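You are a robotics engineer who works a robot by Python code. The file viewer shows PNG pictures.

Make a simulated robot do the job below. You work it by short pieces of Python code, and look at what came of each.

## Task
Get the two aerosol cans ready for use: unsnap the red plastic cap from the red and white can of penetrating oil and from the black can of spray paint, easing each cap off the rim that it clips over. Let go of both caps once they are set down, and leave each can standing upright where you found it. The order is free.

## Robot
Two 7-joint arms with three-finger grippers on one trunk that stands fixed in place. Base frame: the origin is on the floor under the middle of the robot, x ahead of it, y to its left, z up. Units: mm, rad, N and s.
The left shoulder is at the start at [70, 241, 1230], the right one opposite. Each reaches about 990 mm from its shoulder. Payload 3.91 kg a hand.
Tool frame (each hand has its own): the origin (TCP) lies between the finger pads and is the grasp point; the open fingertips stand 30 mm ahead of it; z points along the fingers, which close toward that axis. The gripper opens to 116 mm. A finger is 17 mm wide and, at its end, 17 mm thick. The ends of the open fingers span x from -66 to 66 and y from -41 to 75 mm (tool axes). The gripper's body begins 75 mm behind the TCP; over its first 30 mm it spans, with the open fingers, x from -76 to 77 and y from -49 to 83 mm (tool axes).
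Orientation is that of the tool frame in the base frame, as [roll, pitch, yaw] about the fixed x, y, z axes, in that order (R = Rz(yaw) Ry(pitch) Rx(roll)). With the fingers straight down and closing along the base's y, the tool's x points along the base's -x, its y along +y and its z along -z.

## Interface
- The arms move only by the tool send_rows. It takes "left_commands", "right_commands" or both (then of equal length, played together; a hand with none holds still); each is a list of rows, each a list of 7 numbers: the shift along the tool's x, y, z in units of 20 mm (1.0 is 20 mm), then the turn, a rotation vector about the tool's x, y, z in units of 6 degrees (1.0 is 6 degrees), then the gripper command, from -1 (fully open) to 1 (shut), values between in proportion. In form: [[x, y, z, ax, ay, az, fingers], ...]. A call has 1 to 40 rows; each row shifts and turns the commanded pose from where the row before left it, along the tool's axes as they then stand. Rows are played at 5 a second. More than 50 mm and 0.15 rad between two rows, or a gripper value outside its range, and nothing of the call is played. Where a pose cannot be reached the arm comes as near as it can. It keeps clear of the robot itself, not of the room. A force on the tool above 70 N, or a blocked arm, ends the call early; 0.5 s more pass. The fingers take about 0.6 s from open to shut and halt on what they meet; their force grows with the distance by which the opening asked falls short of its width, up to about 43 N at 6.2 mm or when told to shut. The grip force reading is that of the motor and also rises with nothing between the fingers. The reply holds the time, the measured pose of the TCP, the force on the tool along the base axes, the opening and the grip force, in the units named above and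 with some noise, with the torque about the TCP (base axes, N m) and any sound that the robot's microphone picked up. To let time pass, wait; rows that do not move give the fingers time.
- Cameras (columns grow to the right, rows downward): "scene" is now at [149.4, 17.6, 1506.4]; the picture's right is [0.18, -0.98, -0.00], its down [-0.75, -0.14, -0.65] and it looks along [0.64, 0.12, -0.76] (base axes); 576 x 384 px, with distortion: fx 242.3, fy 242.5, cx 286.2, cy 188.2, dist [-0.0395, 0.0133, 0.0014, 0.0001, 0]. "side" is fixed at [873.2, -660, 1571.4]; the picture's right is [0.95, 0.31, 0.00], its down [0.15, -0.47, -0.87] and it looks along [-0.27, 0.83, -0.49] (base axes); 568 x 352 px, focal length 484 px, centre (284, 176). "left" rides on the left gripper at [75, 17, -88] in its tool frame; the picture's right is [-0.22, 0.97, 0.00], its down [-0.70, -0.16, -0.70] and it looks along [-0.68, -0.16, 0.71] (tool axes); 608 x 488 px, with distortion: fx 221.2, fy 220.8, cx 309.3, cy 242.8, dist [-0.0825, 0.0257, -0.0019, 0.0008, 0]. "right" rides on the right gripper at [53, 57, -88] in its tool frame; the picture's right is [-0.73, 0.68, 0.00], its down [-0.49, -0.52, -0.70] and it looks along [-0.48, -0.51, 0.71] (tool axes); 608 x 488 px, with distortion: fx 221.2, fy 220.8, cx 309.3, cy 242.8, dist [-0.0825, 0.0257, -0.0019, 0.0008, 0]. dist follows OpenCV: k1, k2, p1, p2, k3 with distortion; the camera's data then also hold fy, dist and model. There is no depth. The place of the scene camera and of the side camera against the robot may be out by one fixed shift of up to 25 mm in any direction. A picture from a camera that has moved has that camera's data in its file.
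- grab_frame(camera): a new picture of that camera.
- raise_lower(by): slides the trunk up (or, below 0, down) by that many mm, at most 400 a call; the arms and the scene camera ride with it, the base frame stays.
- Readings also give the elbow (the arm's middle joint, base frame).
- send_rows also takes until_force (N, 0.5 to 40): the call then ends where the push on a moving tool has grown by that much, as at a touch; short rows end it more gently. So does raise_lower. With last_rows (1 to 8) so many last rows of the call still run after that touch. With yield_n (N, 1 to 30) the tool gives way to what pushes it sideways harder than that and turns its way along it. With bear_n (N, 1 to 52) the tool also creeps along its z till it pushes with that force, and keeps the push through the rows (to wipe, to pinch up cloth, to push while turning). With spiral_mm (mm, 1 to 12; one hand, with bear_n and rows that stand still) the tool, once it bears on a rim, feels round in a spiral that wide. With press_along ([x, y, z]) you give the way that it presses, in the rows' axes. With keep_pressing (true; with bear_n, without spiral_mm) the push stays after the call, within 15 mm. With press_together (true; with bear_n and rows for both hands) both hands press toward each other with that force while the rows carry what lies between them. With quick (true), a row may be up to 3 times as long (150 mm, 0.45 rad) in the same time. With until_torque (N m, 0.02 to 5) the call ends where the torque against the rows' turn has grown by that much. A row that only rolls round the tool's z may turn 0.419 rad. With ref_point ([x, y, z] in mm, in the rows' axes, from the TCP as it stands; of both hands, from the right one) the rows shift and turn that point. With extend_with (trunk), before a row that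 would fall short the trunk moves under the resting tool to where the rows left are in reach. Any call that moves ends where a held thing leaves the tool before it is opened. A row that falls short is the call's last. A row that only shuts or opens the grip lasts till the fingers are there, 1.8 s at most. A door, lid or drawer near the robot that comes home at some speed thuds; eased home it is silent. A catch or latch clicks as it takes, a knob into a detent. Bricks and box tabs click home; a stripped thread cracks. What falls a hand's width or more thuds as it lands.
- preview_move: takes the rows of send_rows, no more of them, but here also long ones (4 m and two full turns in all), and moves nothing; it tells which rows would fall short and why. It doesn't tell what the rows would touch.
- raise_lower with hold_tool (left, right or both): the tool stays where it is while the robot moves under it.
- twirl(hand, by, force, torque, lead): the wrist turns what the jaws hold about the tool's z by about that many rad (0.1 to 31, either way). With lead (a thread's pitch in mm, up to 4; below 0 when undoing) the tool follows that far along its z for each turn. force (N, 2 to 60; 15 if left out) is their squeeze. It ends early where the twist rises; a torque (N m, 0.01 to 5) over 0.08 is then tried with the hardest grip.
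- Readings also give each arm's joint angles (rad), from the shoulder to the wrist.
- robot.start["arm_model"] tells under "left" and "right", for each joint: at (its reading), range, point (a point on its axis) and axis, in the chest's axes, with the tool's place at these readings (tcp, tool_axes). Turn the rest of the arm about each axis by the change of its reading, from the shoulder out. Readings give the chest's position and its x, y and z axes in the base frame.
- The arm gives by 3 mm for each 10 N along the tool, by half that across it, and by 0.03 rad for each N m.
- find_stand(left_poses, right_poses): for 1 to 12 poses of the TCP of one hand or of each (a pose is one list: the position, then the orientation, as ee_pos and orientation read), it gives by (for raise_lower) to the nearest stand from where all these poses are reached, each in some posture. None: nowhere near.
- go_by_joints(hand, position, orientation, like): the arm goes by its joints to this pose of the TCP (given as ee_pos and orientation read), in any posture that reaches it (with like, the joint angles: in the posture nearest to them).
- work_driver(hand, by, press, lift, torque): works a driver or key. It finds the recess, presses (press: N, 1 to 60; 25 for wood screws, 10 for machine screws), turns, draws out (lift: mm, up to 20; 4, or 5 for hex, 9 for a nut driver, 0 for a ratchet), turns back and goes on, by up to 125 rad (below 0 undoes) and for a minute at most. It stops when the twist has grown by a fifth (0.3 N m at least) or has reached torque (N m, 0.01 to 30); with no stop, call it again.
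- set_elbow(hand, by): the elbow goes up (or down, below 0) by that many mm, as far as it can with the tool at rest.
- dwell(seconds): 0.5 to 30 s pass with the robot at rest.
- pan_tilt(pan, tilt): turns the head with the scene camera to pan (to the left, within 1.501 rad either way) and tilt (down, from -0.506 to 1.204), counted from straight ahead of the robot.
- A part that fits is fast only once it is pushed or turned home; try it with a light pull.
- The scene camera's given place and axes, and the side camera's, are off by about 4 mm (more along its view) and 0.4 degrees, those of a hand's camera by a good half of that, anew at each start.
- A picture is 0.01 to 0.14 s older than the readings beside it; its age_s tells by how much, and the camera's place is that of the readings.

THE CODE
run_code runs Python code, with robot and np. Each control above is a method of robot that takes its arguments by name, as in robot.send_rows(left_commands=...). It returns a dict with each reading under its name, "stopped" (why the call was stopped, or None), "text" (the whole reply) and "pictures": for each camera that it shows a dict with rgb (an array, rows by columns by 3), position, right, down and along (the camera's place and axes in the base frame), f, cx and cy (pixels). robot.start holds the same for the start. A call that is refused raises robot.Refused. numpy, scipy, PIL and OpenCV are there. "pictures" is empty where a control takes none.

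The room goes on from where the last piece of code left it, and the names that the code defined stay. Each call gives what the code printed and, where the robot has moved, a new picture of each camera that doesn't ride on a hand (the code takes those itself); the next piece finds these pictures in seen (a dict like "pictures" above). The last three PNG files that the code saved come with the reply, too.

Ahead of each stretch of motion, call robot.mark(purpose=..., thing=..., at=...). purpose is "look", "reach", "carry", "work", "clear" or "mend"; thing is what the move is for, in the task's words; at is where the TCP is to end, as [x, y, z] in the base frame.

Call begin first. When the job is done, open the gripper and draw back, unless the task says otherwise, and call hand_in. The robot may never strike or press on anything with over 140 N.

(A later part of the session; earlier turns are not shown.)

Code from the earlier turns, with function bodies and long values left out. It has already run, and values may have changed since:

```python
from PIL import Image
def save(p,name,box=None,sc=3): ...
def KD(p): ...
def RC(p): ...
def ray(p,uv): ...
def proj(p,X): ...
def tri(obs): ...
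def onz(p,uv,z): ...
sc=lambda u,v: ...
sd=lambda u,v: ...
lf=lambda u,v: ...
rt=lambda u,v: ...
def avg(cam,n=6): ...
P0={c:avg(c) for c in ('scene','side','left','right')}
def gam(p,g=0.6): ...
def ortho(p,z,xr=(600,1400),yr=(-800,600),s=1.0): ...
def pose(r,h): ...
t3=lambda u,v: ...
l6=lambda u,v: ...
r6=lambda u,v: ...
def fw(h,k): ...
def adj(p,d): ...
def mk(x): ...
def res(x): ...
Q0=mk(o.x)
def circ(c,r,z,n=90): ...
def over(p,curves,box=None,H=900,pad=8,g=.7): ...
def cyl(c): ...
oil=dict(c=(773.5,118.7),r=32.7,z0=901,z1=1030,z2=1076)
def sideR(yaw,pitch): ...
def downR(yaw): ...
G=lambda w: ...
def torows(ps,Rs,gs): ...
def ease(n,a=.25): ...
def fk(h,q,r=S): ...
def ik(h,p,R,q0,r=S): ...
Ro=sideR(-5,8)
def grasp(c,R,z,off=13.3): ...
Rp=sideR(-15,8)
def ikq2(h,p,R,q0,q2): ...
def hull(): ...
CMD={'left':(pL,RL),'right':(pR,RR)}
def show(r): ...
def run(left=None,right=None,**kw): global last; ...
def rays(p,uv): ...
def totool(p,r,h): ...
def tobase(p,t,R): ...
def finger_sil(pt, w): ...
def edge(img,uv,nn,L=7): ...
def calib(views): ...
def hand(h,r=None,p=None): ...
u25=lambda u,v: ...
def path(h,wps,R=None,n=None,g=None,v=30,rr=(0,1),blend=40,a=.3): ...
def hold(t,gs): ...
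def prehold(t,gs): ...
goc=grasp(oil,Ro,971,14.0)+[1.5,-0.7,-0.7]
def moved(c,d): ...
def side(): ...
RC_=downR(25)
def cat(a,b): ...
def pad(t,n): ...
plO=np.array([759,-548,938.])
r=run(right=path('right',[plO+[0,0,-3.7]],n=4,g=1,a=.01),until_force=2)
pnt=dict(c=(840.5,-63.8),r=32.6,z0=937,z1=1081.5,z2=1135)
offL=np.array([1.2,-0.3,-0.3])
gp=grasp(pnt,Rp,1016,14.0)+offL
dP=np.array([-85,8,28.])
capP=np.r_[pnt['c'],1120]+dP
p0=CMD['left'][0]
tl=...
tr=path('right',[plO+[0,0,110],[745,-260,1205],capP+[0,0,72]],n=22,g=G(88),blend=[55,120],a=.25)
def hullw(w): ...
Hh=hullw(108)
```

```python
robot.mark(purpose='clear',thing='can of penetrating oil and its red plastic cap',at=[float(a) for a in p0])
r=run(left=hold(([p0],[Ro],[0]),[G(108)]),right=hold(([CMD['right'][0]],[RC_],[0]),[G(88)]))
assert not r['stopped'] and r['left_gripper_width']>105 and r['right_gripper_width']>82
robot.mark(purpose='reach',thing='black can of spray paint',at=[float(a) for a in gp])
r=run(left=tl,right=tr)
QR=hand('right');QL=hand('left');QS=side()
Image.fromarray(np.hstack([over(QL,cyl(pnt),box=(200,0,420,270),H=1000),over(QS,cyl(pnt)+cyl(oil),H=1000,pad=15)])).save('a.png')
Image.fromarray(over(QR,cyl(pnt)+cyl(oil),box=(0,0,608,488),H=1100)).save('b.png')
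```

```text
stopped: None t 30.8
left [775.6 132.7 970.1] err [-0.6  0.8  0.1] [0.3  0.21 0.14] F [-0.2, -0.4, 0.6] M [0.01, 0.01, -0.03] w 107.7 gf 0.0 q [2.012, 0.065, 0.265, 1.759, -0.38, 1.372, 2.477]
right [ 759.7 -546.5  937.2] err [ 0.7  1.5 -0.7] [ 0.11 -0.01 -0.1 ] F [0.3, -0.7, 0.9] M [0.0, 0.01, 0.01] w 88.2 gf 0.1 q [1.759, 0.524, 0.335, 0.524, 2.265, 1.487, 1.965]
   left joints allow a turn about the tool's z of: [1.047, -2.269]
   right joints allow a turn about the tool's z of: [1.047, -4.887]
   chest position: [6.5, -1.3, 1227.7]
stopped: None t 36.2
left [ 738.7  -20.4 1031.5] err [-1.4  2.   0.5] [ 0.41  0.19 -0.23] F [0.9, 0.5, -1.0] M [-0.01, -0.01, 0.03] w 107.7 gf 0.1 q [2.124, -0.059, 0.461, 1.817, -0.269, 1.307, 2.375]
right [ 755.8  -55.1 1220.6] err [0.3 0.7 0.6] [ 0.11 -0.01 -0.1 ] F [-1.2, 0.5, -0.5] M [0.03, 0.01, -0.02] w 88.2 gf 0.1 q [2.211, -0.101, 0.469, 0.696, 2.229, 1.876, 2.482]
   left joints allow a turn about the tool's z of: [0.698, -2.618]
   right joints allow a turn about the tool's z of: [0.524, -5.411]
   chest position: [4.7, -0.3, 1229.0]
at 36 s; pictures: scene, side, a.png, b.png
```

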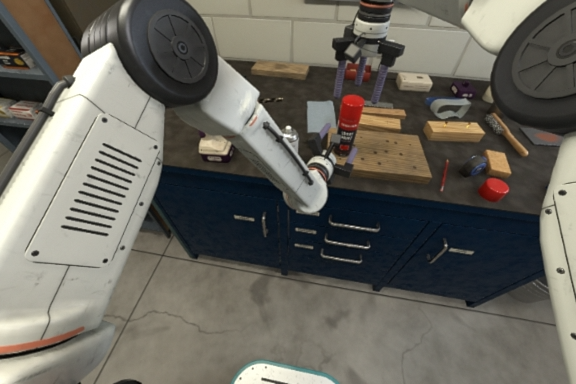

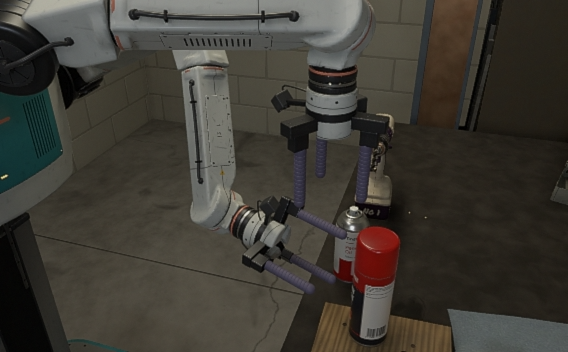

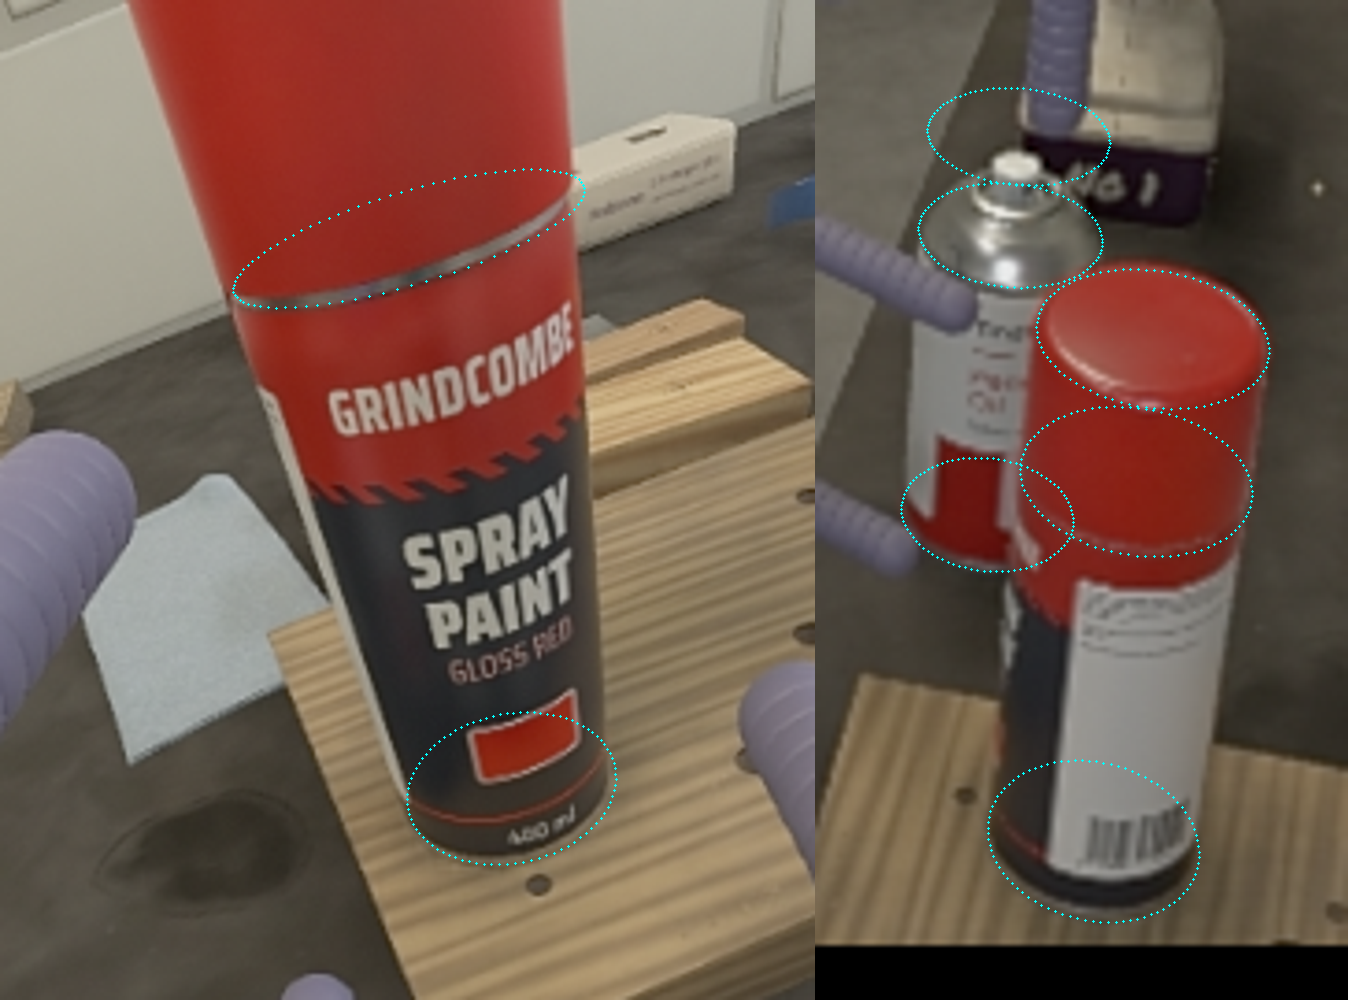

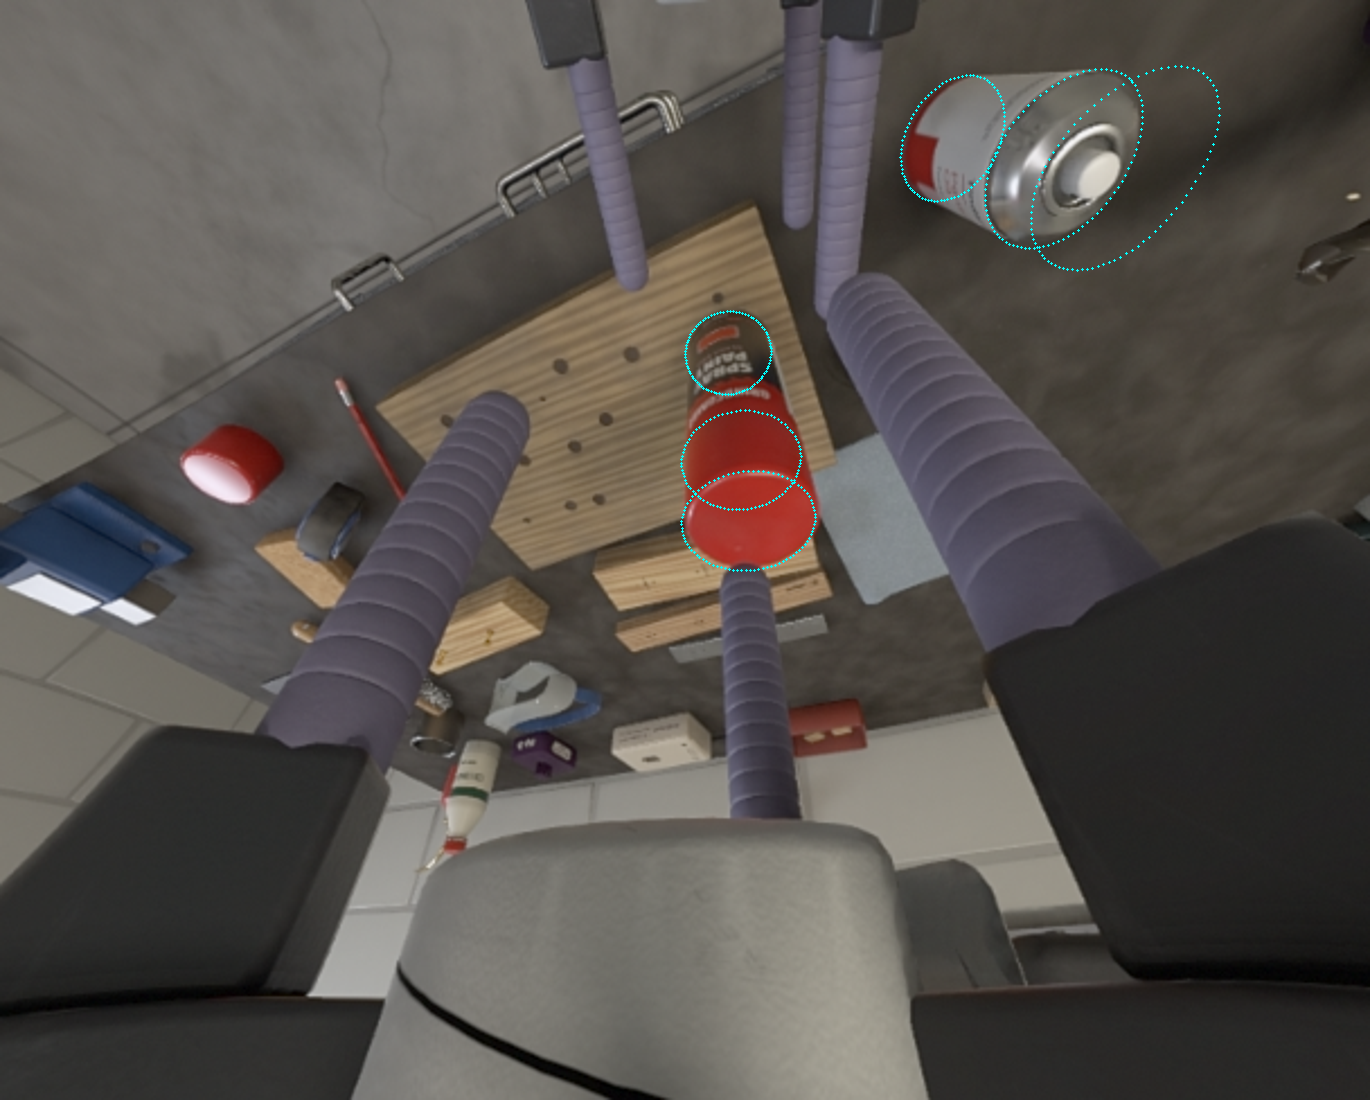

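```python
pnt=dict(c=(840.7,-62.7),r=32.3,z0=938,z1=1083,z2=1135.5)
gp=gp+[0,-0.4,0]
r=run(left=path('left',[gp],n=8,g=G(108)))
if not r['stopped'] and np.linalg.norm(r['left_wrist_force'])<3:
    r=run(left=hold(([gp],[Rp],[0]),[1]))
QL=hand('left');QS=side()
Image.fromarray(np.hstack([over(QL,cyl(pnt),box=(50,0,560,450),H=900),over(QS,cyl(pnt),pad=30)])).save('a.png')
```

```text
stopped: None t 38.2
left [ 843.5  -51.3 1014.6] err [-1.8 -0.3 -1.1] [ 0.43  0.12 -0.  ] F [-0.9, 0.2, 0.5] M [0.01, 0.0, 0.03] w 107.7 gf 0.1 q [1.93, -0.089, 0.489, 1.384, -0.19, 1.011, 2.391]
right [ 755.3  -55.5 1219.4] err [-0.2  0.3 -0.6] [-0.01 -0.07 -0.1 ] F [-0.3, -0.2, 0.1] M [0.02, 0.0, -0.03] w 88.2 gf 0.1 q [2.215, -0.099, 0.469, 0.698, 2.229, 1.876, 2.484]
   left joints allow a turn about the tool's z of: [0.873, -2.443]
   chest position: [6.8, 0.4, 1228.6]
stopped: None t 39.3
left [ 844.6  -51.  1015.5] err [-0.7 -0.  -0.2] [ 0.08  0.28 -0.04] F [-1.1, 1.2, 0.1] M [0.01, -0.03, 0.0] w 92.4 gf 43.2 q [1.93, -0.086, 0.492, 1.386, -0.194, 1.011, 2.395]
right [ 755.1  -55.3 1219.5] err [-0.4  0.5 -0.5] [-0.01 -0.07 -0.1 ] F [-0.6, -0.3, -0.3] M [-0.02, 0.0, 0.0] w 88.2 gf 0.1 q [2.213, -0.101, 0.469, 0.698, 2.229, 1.878, 2.482]
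   left joints allow a turn about the tool's z of: [0.873, -2.443]
   chest position: [6.4, 0.6, 1228.6]
at 39 s; pictures: scene, side, a.png
```

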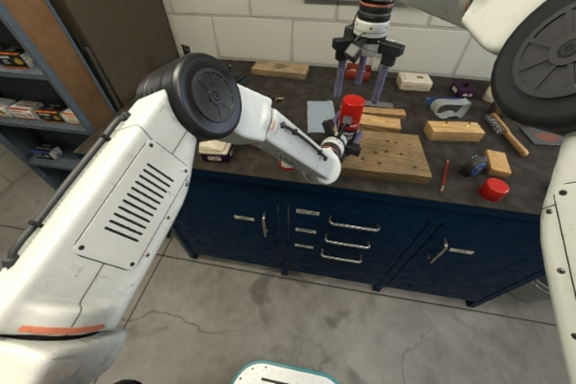

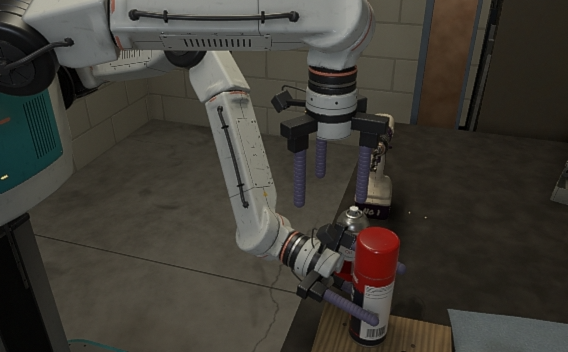

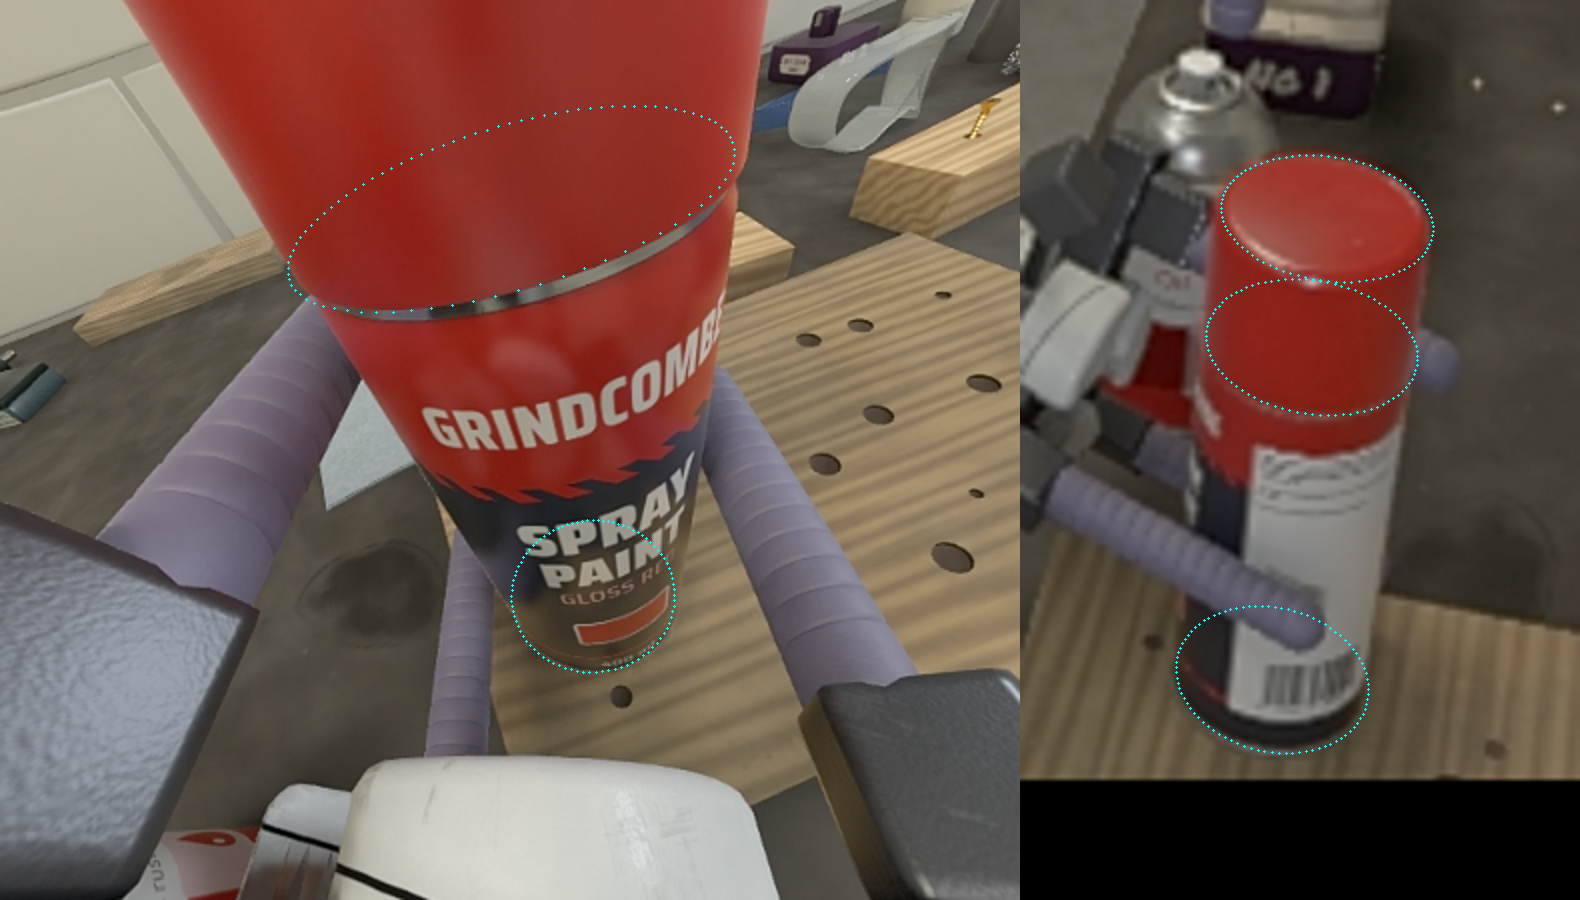

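```python
dP=np.array([-85,7.3,28.])
robot.mark(purpose='carry',thing='black can of spray paint',at=[float(a) for a in gp+dP])
r=run(left=path('left',[gp+[0,0,22],gp+dP],n=9,g=1,blend=18))
QR=hand('right');QS=side()
Image.fromarray(np.hstack([over(QR,cyl(moved(pnt,dP)),box=(220,60,400,240),H=900),over(QS,cyl(moved(pnt,dP)),pad=30)])).save('a.png')
```

```text
stopped: None t 41.4
left [ 758.8  -43.1 1043.9] err [-1.5  0.6  0.2] [0.2  0.31 0.13] F [0.4, 0.3, -4.3] M [0.06, 0.0, 0.01] w 92.4 gf 42.3 q [2.117, -0.072, 0.499, 1.737, -0.202, 1.227, 2.356]
right [ 755.4  -55.6 1219.4] err [-0.1  0.2 -0.6] [ 0.11 -0.01 -0.1 ] F [0.7, 0.5, 0.5] M [0.01, 0.02, -0.02] w 88.2 gf 0.1 q [2.213, -0.101, 0.469, 0.696, 2.227, 1.878, 2.482]
   left joints allow a turn about the tool's z of: [0.698, -2.618]
   chest position: [6.8, 0.4, 1228.3]
at 41 s; pictures: scene, side, a.png
```

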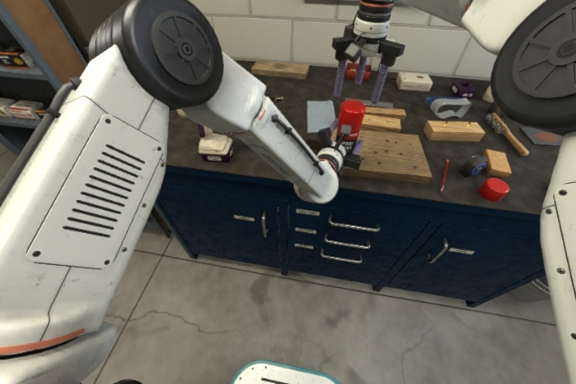

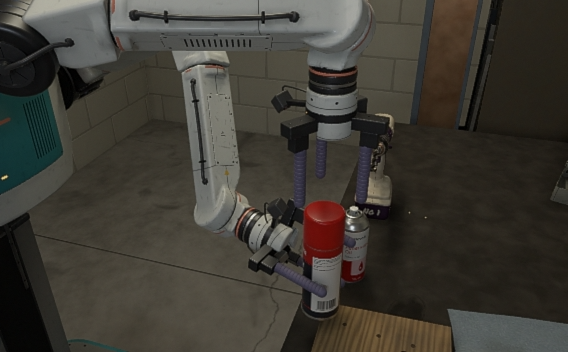

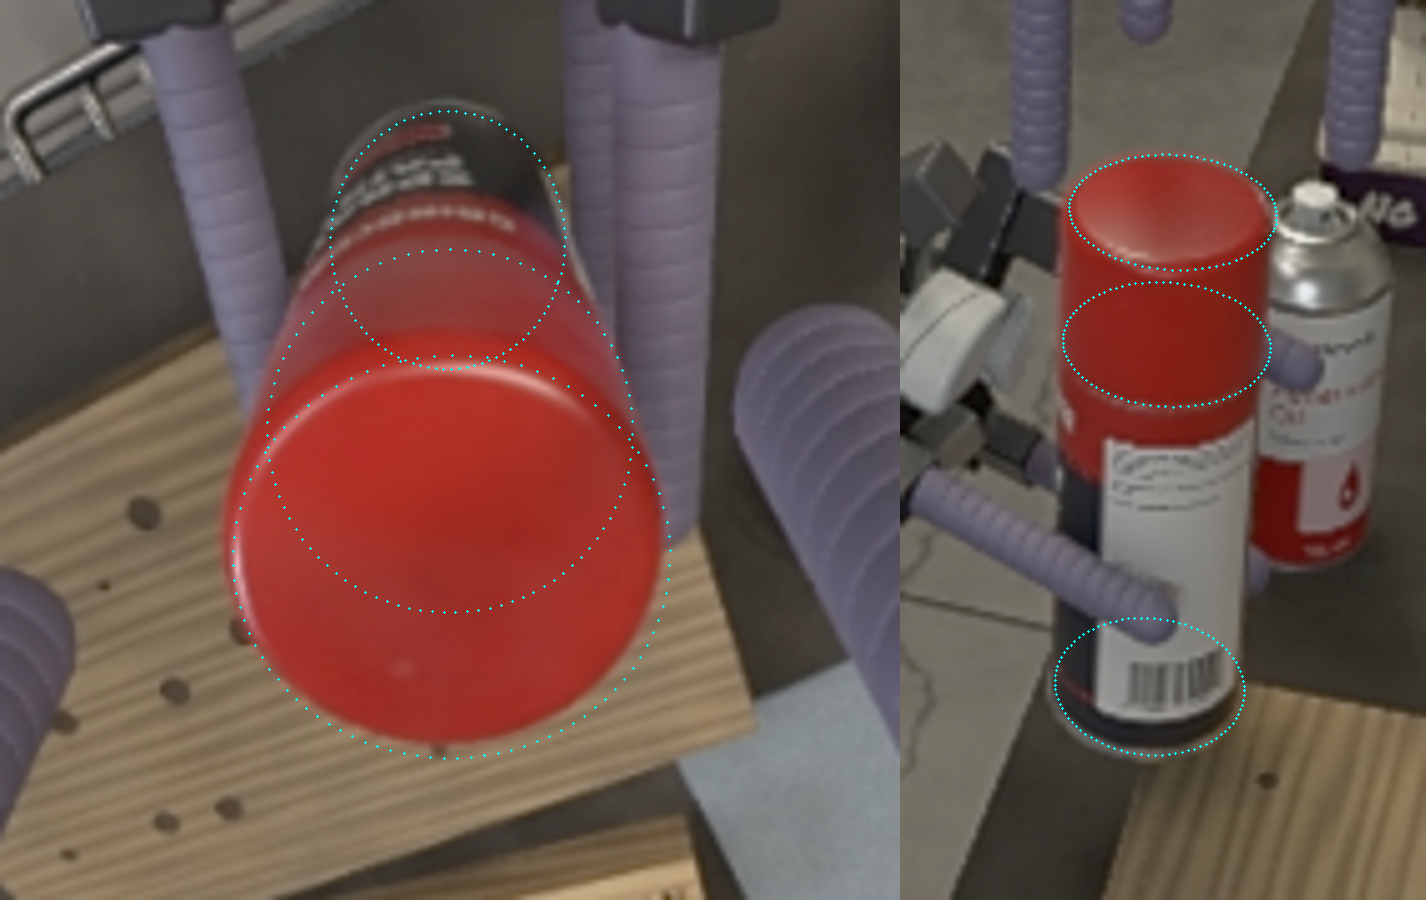

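```python
cP=CMD['right'][0]+[-2,-0.2,-69.5]
robot.mark(purpose='reach',thing='red plastic cap of the can of spray paint',at=[float(a) for a in cP])
r=run(right=path('right',[cP],n=6,g=G(82)))
assert not r['stopped'] and np.linalg.norm(r['right_wrist_force'])<3
r=run(right=hold(([cP],[RC_],[0]),[1]))
assert not r['stopped'] and 60<r['right_gripper_width']<68 and np.linalg.norm(r['right_wrist_force'])<10
robot.mark(purpose='work',thing='red plastic cap of the can of spray paint',at=[float(a) for a in cP+[0,0,18]])
r=run(right=path('right',[cP+[0,0,18]],n=9,g=1,a=.15))
QS=side();QL=hand('left')
Image.fromarray(np.hstack([over(QL,cyl(moved(pnt,dP)),box=(50,0,560,450),H=900),over(QS,cyl(moved(pnt,dP)),pad=40)])).save('a.png')
```

```text
stopped: None t 43.2
left [ 759.1  -43.  1043.7] err [-1.2  0.7  0. ] [0.19 0.31 0.19] F [0.5, -0.6, -4.1] M [0.05, -0.03, 0.03] w 92.4 gf 42.2 q [2.115, -0.073, 0.499, 1.735, -0.204, 1.227, 2.356]
right [ 754.   -55.4 1149.2] err [ 0.5  0.6 -1.3] [ 0.06  0.09 -0.1 ] F [0.0, -0.5, -0.5] M [-0.01, -0.01, 0.01] w 82.1 gf 0.1 q [2.194, -0.072, 0.469, 0.86, 2.3, 1.655, 2.616]
   right joints allow a turn about the tool's z of: [0.524, -5.585]
   chest position: [6.9, 0.5, 1228.9]
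stopped: None t 44.6
left [ 759.1  -42.8 1043.5] err [-1.2  0.9 -0.2] [ 0.09  0.22 -0.21] F [-0.5, 1.0, -4.1] M [0.03, 0.0, -0.01] w 92.4 gf 41.7 q [2.115, -0.072, 0.499, 1.737, -0.204, 1.227, 2.358]
right [ 754.   -55.5 1149.2] err [ 0.5  0.5 -1.3] [ 0.15 -0.25 -0.1 ] F [0.7, -0.4, 0.6] M [-0.02, -0.07, 0.0] w 64.1 gf 42.9 q [2.199, -0.068, 0.473, 0.871, 2.302, 1.642, 2.623]
   right joints allow a turn about the tool's z of: [0.524, -5.585]
   chest position: [7.0, 0.5, 1228.9]
stopped: None t 46.5
left [ 759.1  -43.1 1043.6] err [-1.2  0.6 -0.1] [ 0.14  0.21 -0.04] F [0.5, -0.2, -4.1] M [0.05, 0.0, -0.01] w 91.9 gf 41.9 q [2.115, -0.072, 0.499, 1.735, -0.204, 1.227, 2.356]
right [ 753.2  -56.  1167.8] err [-0.3  0.  -0.7] [ 0.26 -0.2  -0.1 ] F [-0.9, -0.9, -0.6] M [0.01, 0.01, -0.03] w 64.1 gf 43.0 q [2.21, -0.073, 0.471, 0.841, 2.292, 1.693, 2.594]
   right joints allow a turn about the tool's z of: [0.524, -5.585]
   chest position: [6.8, 0.3, 1228.9]
   heard: pop
at 47 s; pictures: scene, side, a.png
```

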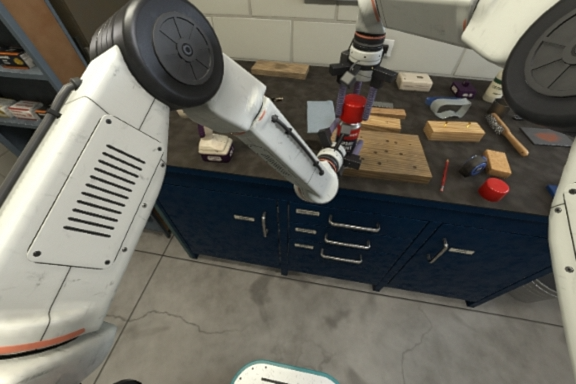

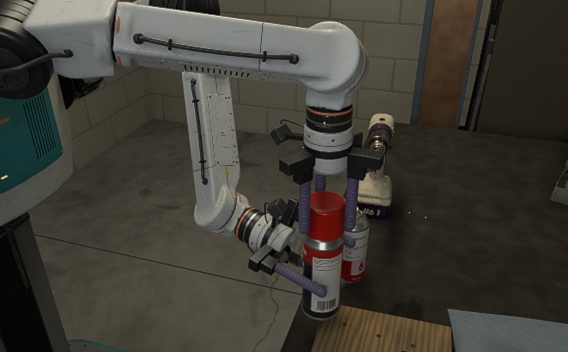

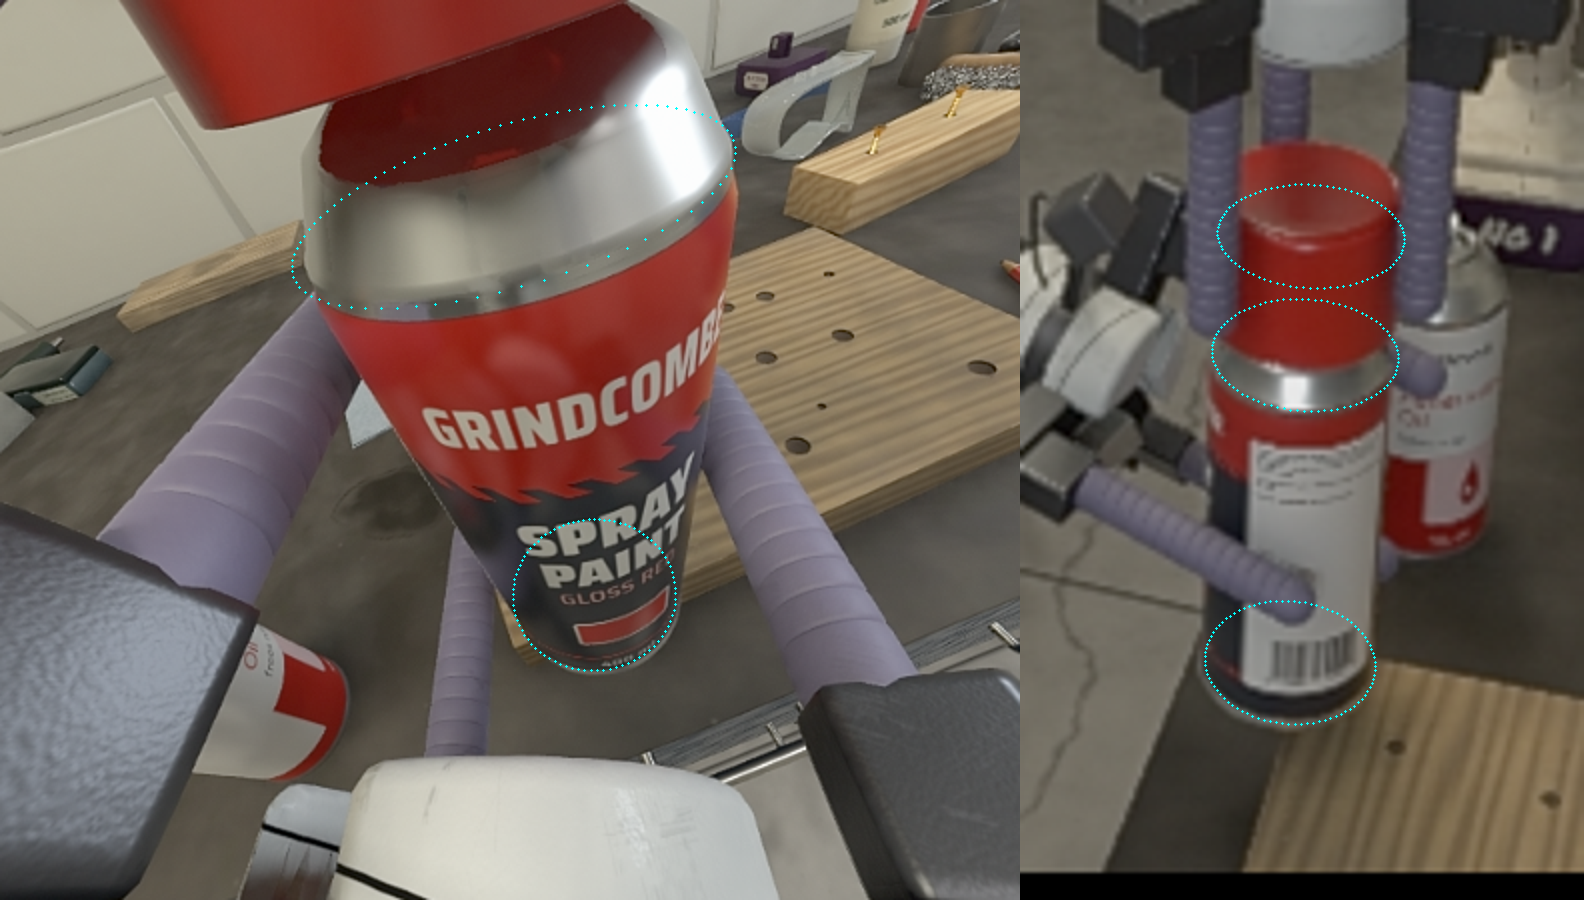

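```python
plP=np.array([756,-461,938.])
robot.mark(purpose='carry',thing='red plastic cap of the can of spray paint',at=[float(a) for a in plP])
tr=path('right',[cP+[0,0,92],[750,-230,1205],plP+[0,0,110],plP+[0,0,2]],n=24,g=1,blend=[36,90,50],a=.3)
tl=pad(prehold(path('left',[gp+[0,0,26],gp+[0,0,-1.0]],n=13,g=1,blend=18,a=.45),[1]*8),24)
r=run(left=tl,right=tr)
assert not r['stopped']
r=run(right=path('right',[plP+[0,0,-4]],n=3,g=1,a=.01),until_force=2)
QR=hand('right');QL=hand('left')
Image.fromarray(np.hstack([over(QL,cyl(pnt),box=(50,0,560,450),H=800),over(QR,[circ(r['right_ee_pos'],32.7,900)],box=(50,0,560,450),H=800)])).save('a.png')
```

```text
stopped: None t 52.4
left [ 842.6  -52.2 1015.2] err [-2.7 -1.2  0.5] [ 0.06  0.29 -0.04] F [-0.9, 1.8, 4.1] M [-0.04, 0.01, 0.0] w 91.9 gf 42.2 q [1.93, -0.089, 0.487, 1.386, -0.192, 1.012, 2.402]
right [ 754.8 -460.2  940.6] err [-1.2  0.8  0.6] [-0.01 -0.19 -0.1 ] F [-0.5, -0.1, 0.2] M [0.0, -0.01, -0.01] w 64.1 gf 42.8 q [1.925, 0.499, 0.342, 0.871, 2.22, 1.309, 2.25]
   left joints allow a turn about the tool's z of: [0.873, -2.443]
   right joints allow a turn about the tool's z of: [0.873, -5.236]
   chest position: [6.1, -1.9, 1229.6]
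stopped: stopped in row 3 (right hand): the force on the tool changed by as much as was asked; the commanded pose now lies on the row's line, as far along as the tool got t 53.4
left [ 842.7  -52.3 1015.2] err [-2.6 -1.3  0.5] [0.12 0.27 0.02] F [-0.4, 0.3, -1.0] M [-0.04, -0.03, -0.01] w 91.9 gf 42.5 q [1.932, -0.089, 0.487, 1.388, -0.192, 1.012, 2.4]
right [ 756.5 -460.3  938.6] err [0.5 0.7 4.6] [-0.01 -0.19 -0.1 ] F [0.4, -0.7, 2.2] M [0.04, -0.07, -0.02] w 64.1 gf 42.6 q [1.923, 0.499, 0.344, 0.871, 2.22, 1.307, 2.25]
   right joints allow a turn about the tool's z of: [0.873, -5.236]
   chest position: [6.6, -1.9, 1229.6]
   stopped in row 3 (right hand): the force on the tool changed by as much as was asked; the commanded pose now lies on the row's line, as far along as the tool got
at 53 s; pictures: scene, side, a.png
```

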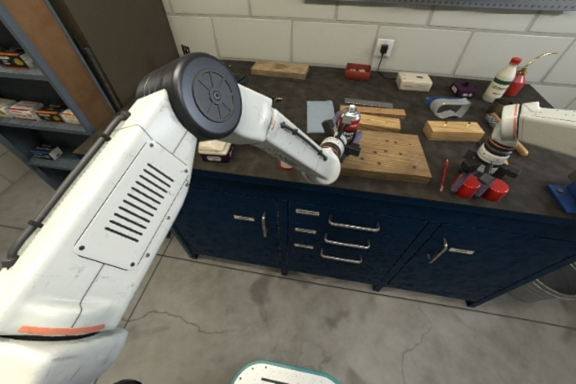

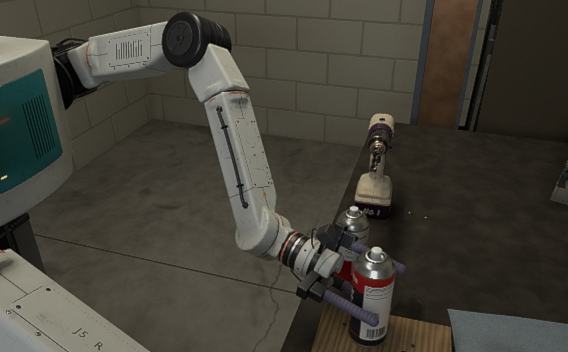

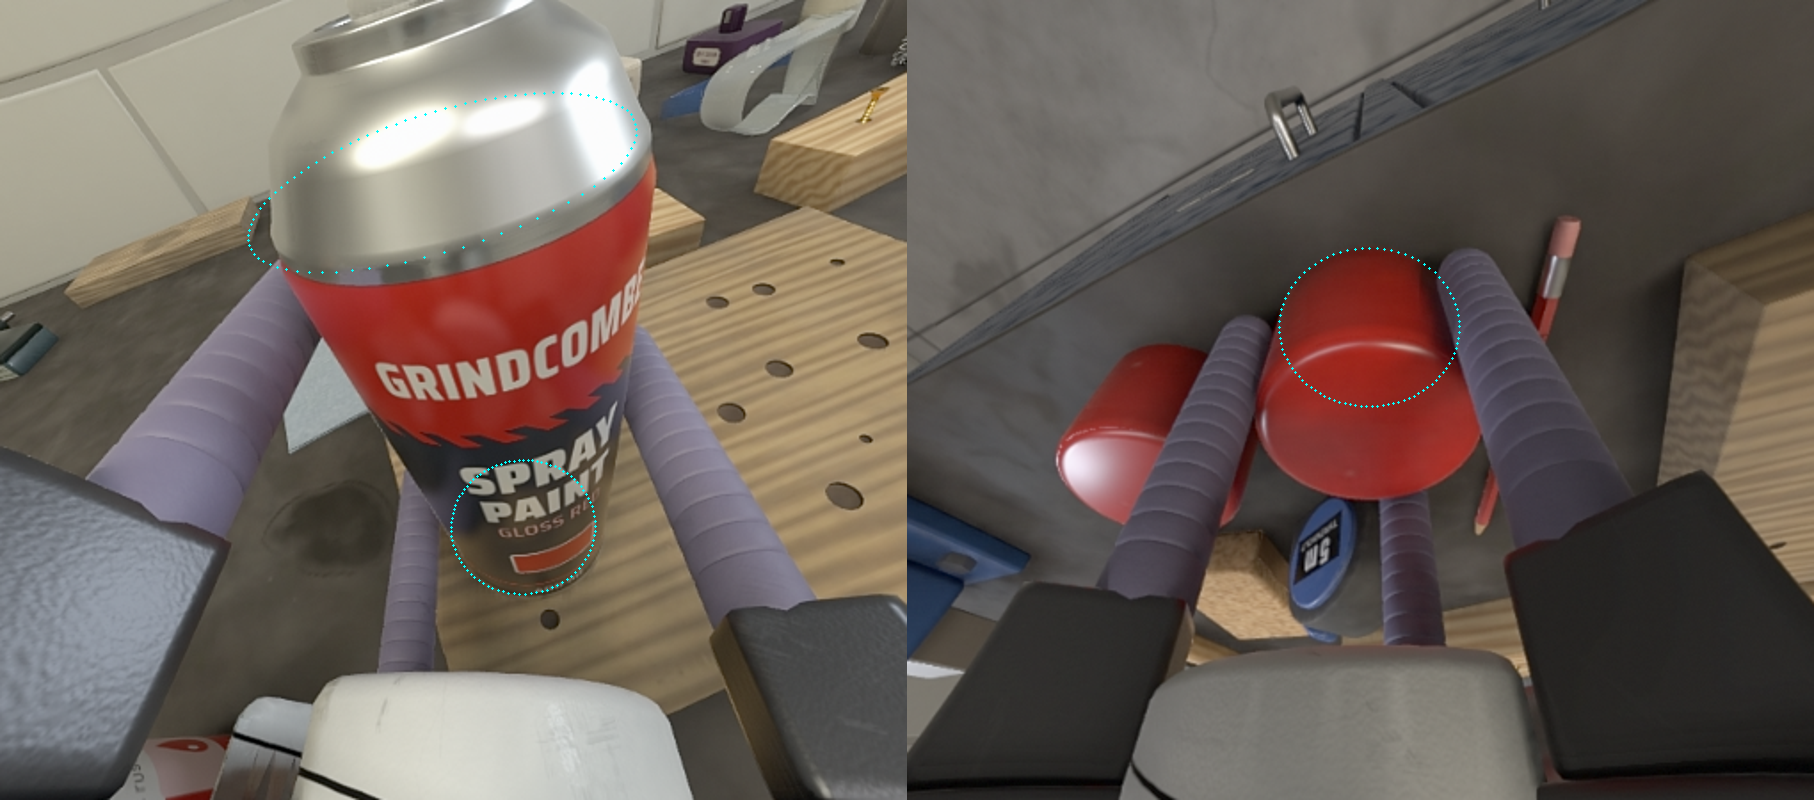

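```python
CMD['right']=(np.r_[plP[:2],938.2],RC_)
p0=CMD['left'][0];endL=p0-Rp[:,2]*185-Rp[:,1]*4
robot.mark(purpose='clear',thing='can of spray paint and its red plastic cap',at=[float(a) for a in endL])
r=run(left=hold(([p0],[Rp],[0]),[G(112)]),right=hold(([CMD['right'][0]],[RC_],[0]),[G(80)]))
assert not r['stopped'] and r['left_gripper_width']>108 and r['right_gripper_width']>76
r=run(left=path('left',[endL],n=11,g=lambda u:G(112) if u<.5 else -1,a=.4),right=path('right',[plP+[0,0,110],plP+[-70,0,190]],n=11,g=lambda u:G(80) if u<.5 else -1,blend=40,a=.4))
QS=side();QC=dict(Q0['scene']);QC['rgb']=avg('scene')['rgb']
a=np.vstack([gam(P0['scene'])['rgb'][30:230,100:576],gam(QC)['rgb'][30:230,100:576]]).astype(np.uint8)
Image.fromarray(a).resize((476*3,1200),Image.BICUBIC).save('a.png')
Image.fromarray(np.hstack([over(QS,cyl(pnt)[:2]+cyl(oil)[:2],H=800,pad=30),over(hand('left'),cyl(pnt)[:2]+cyl(oil)[:2],box=(0,0,608,488),H=800)])).save('b.png')
save(gam(hand('right')),'c.png',None,1.8)
```

```text
stopped: None t 54.1
left [ 842.8  -52.1 1014.9] err [-2.5 -1.1  0.2] [0.21 0.37 0.07] F [-0.3, 0.0, -0.1] M [0.02, -0.01, 0.01] w 111.9 gf 0.0 q [1.932, -0.087, 0.487, 1.389, -0.192, 1.011, 2.4]
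right [ 756.  -460.   938.9] err [0.  1.  0.7] [ 0.1  -0.14 -0.1 ] F [-0.1, -0.9, 0.0] M [0.0, -0.01, -0.01] w 79.8 gf 0.0 q [1.925, 0.501, 0.344, 0.874, 2.22, 1.307, 2.25]
   left joints allow a turn about the tool's z of: [0.873, -2.443]
   right joints allow a turn about the tool's z of: [0.873, -5.236]
   chest position: [7.8, -3.1, 1229.4]
stopped: None t 56.6
left [ 668.5   -0.6 1042.4] err [-0.9 -0.9  2. ] [0.22 0.43 0.02] F [0.9, 0.8, 0.2] M [0.02, 0.01, 0.01] w 116.1 gf 0.0 q [2.231, -0.052, 0.452, 2.063, -0.318, 1.48, 2.365]
right [ 685.3 -461.2 1127.6] err [-0.7 -0.2 -0.4] [ 0.18 -0.3  -0.1 ] F [0.5, 0.5, 0.3] M [0.01, -0.01, 0.0] w 116.2 gf 0.0 q [2.433, 0.578, 0.225, 1.227, 2.094, 1.496, 2.264]
   left joints allow a turn about the tool's z of: [0.524, -2.618]
   right joints allow a turn about the tool's z of: [1.047, -5.236]
   chest position: [5.8, -2.8, 1228.5]
at 57 s; pictures: scene, side, a.png, b.png, c.png
```

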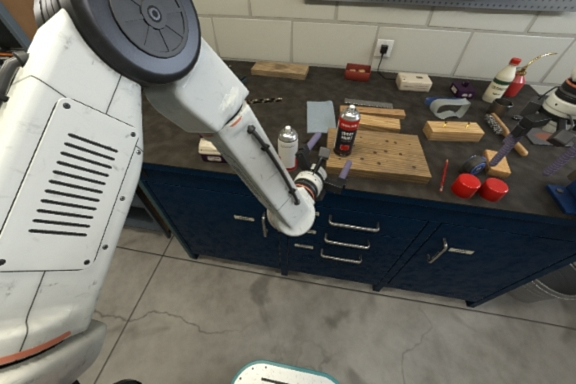

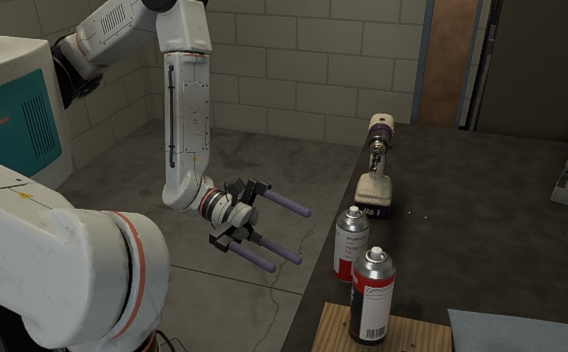

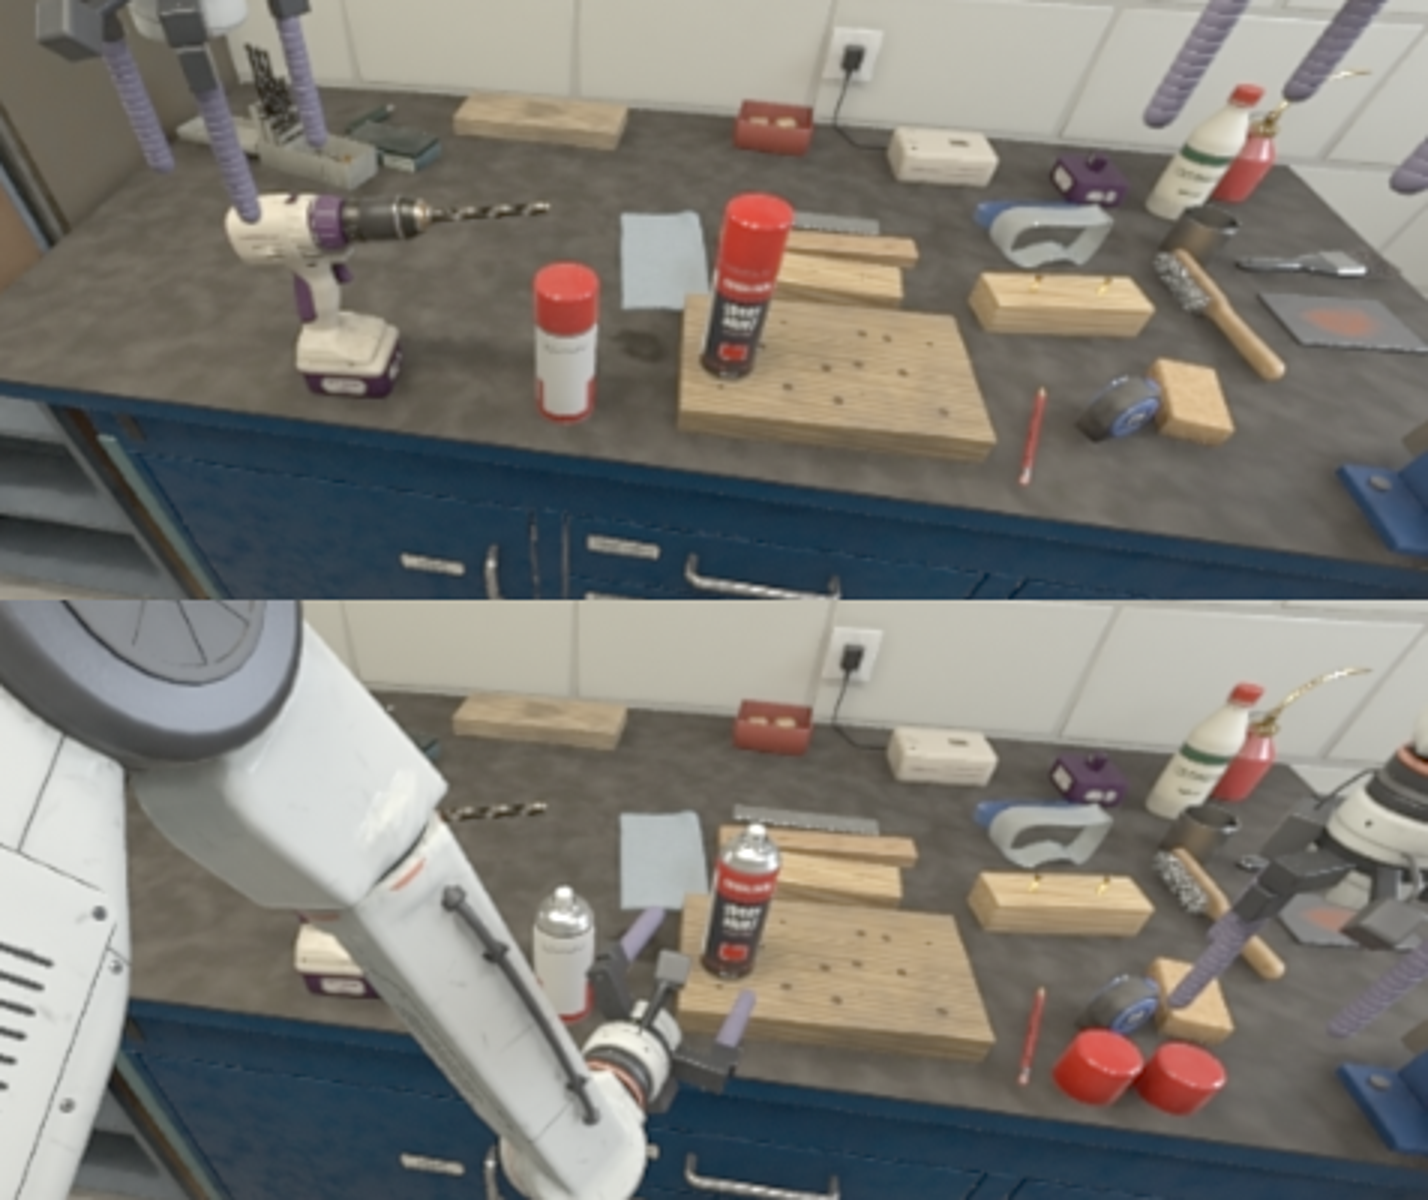

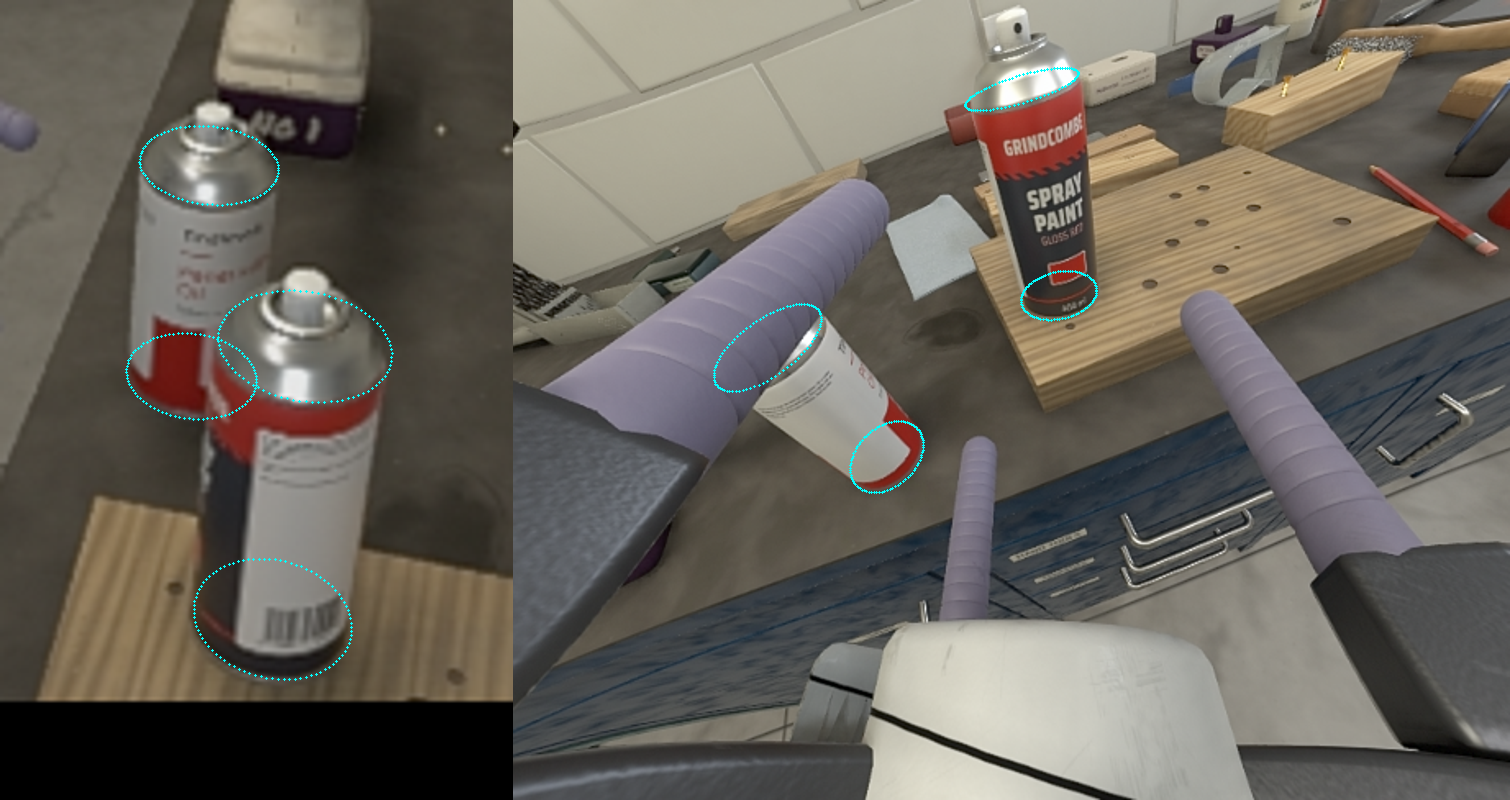

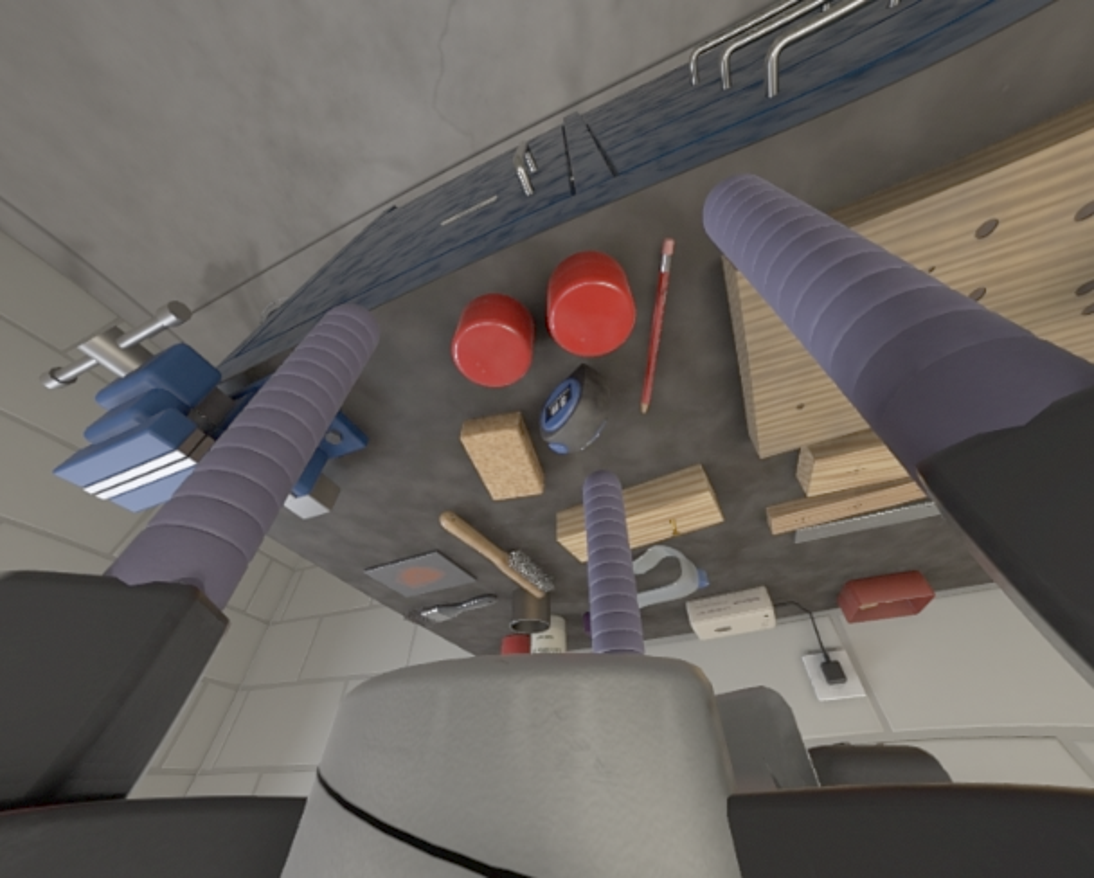

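Request:
hand_in()

```text
Handed in.
```

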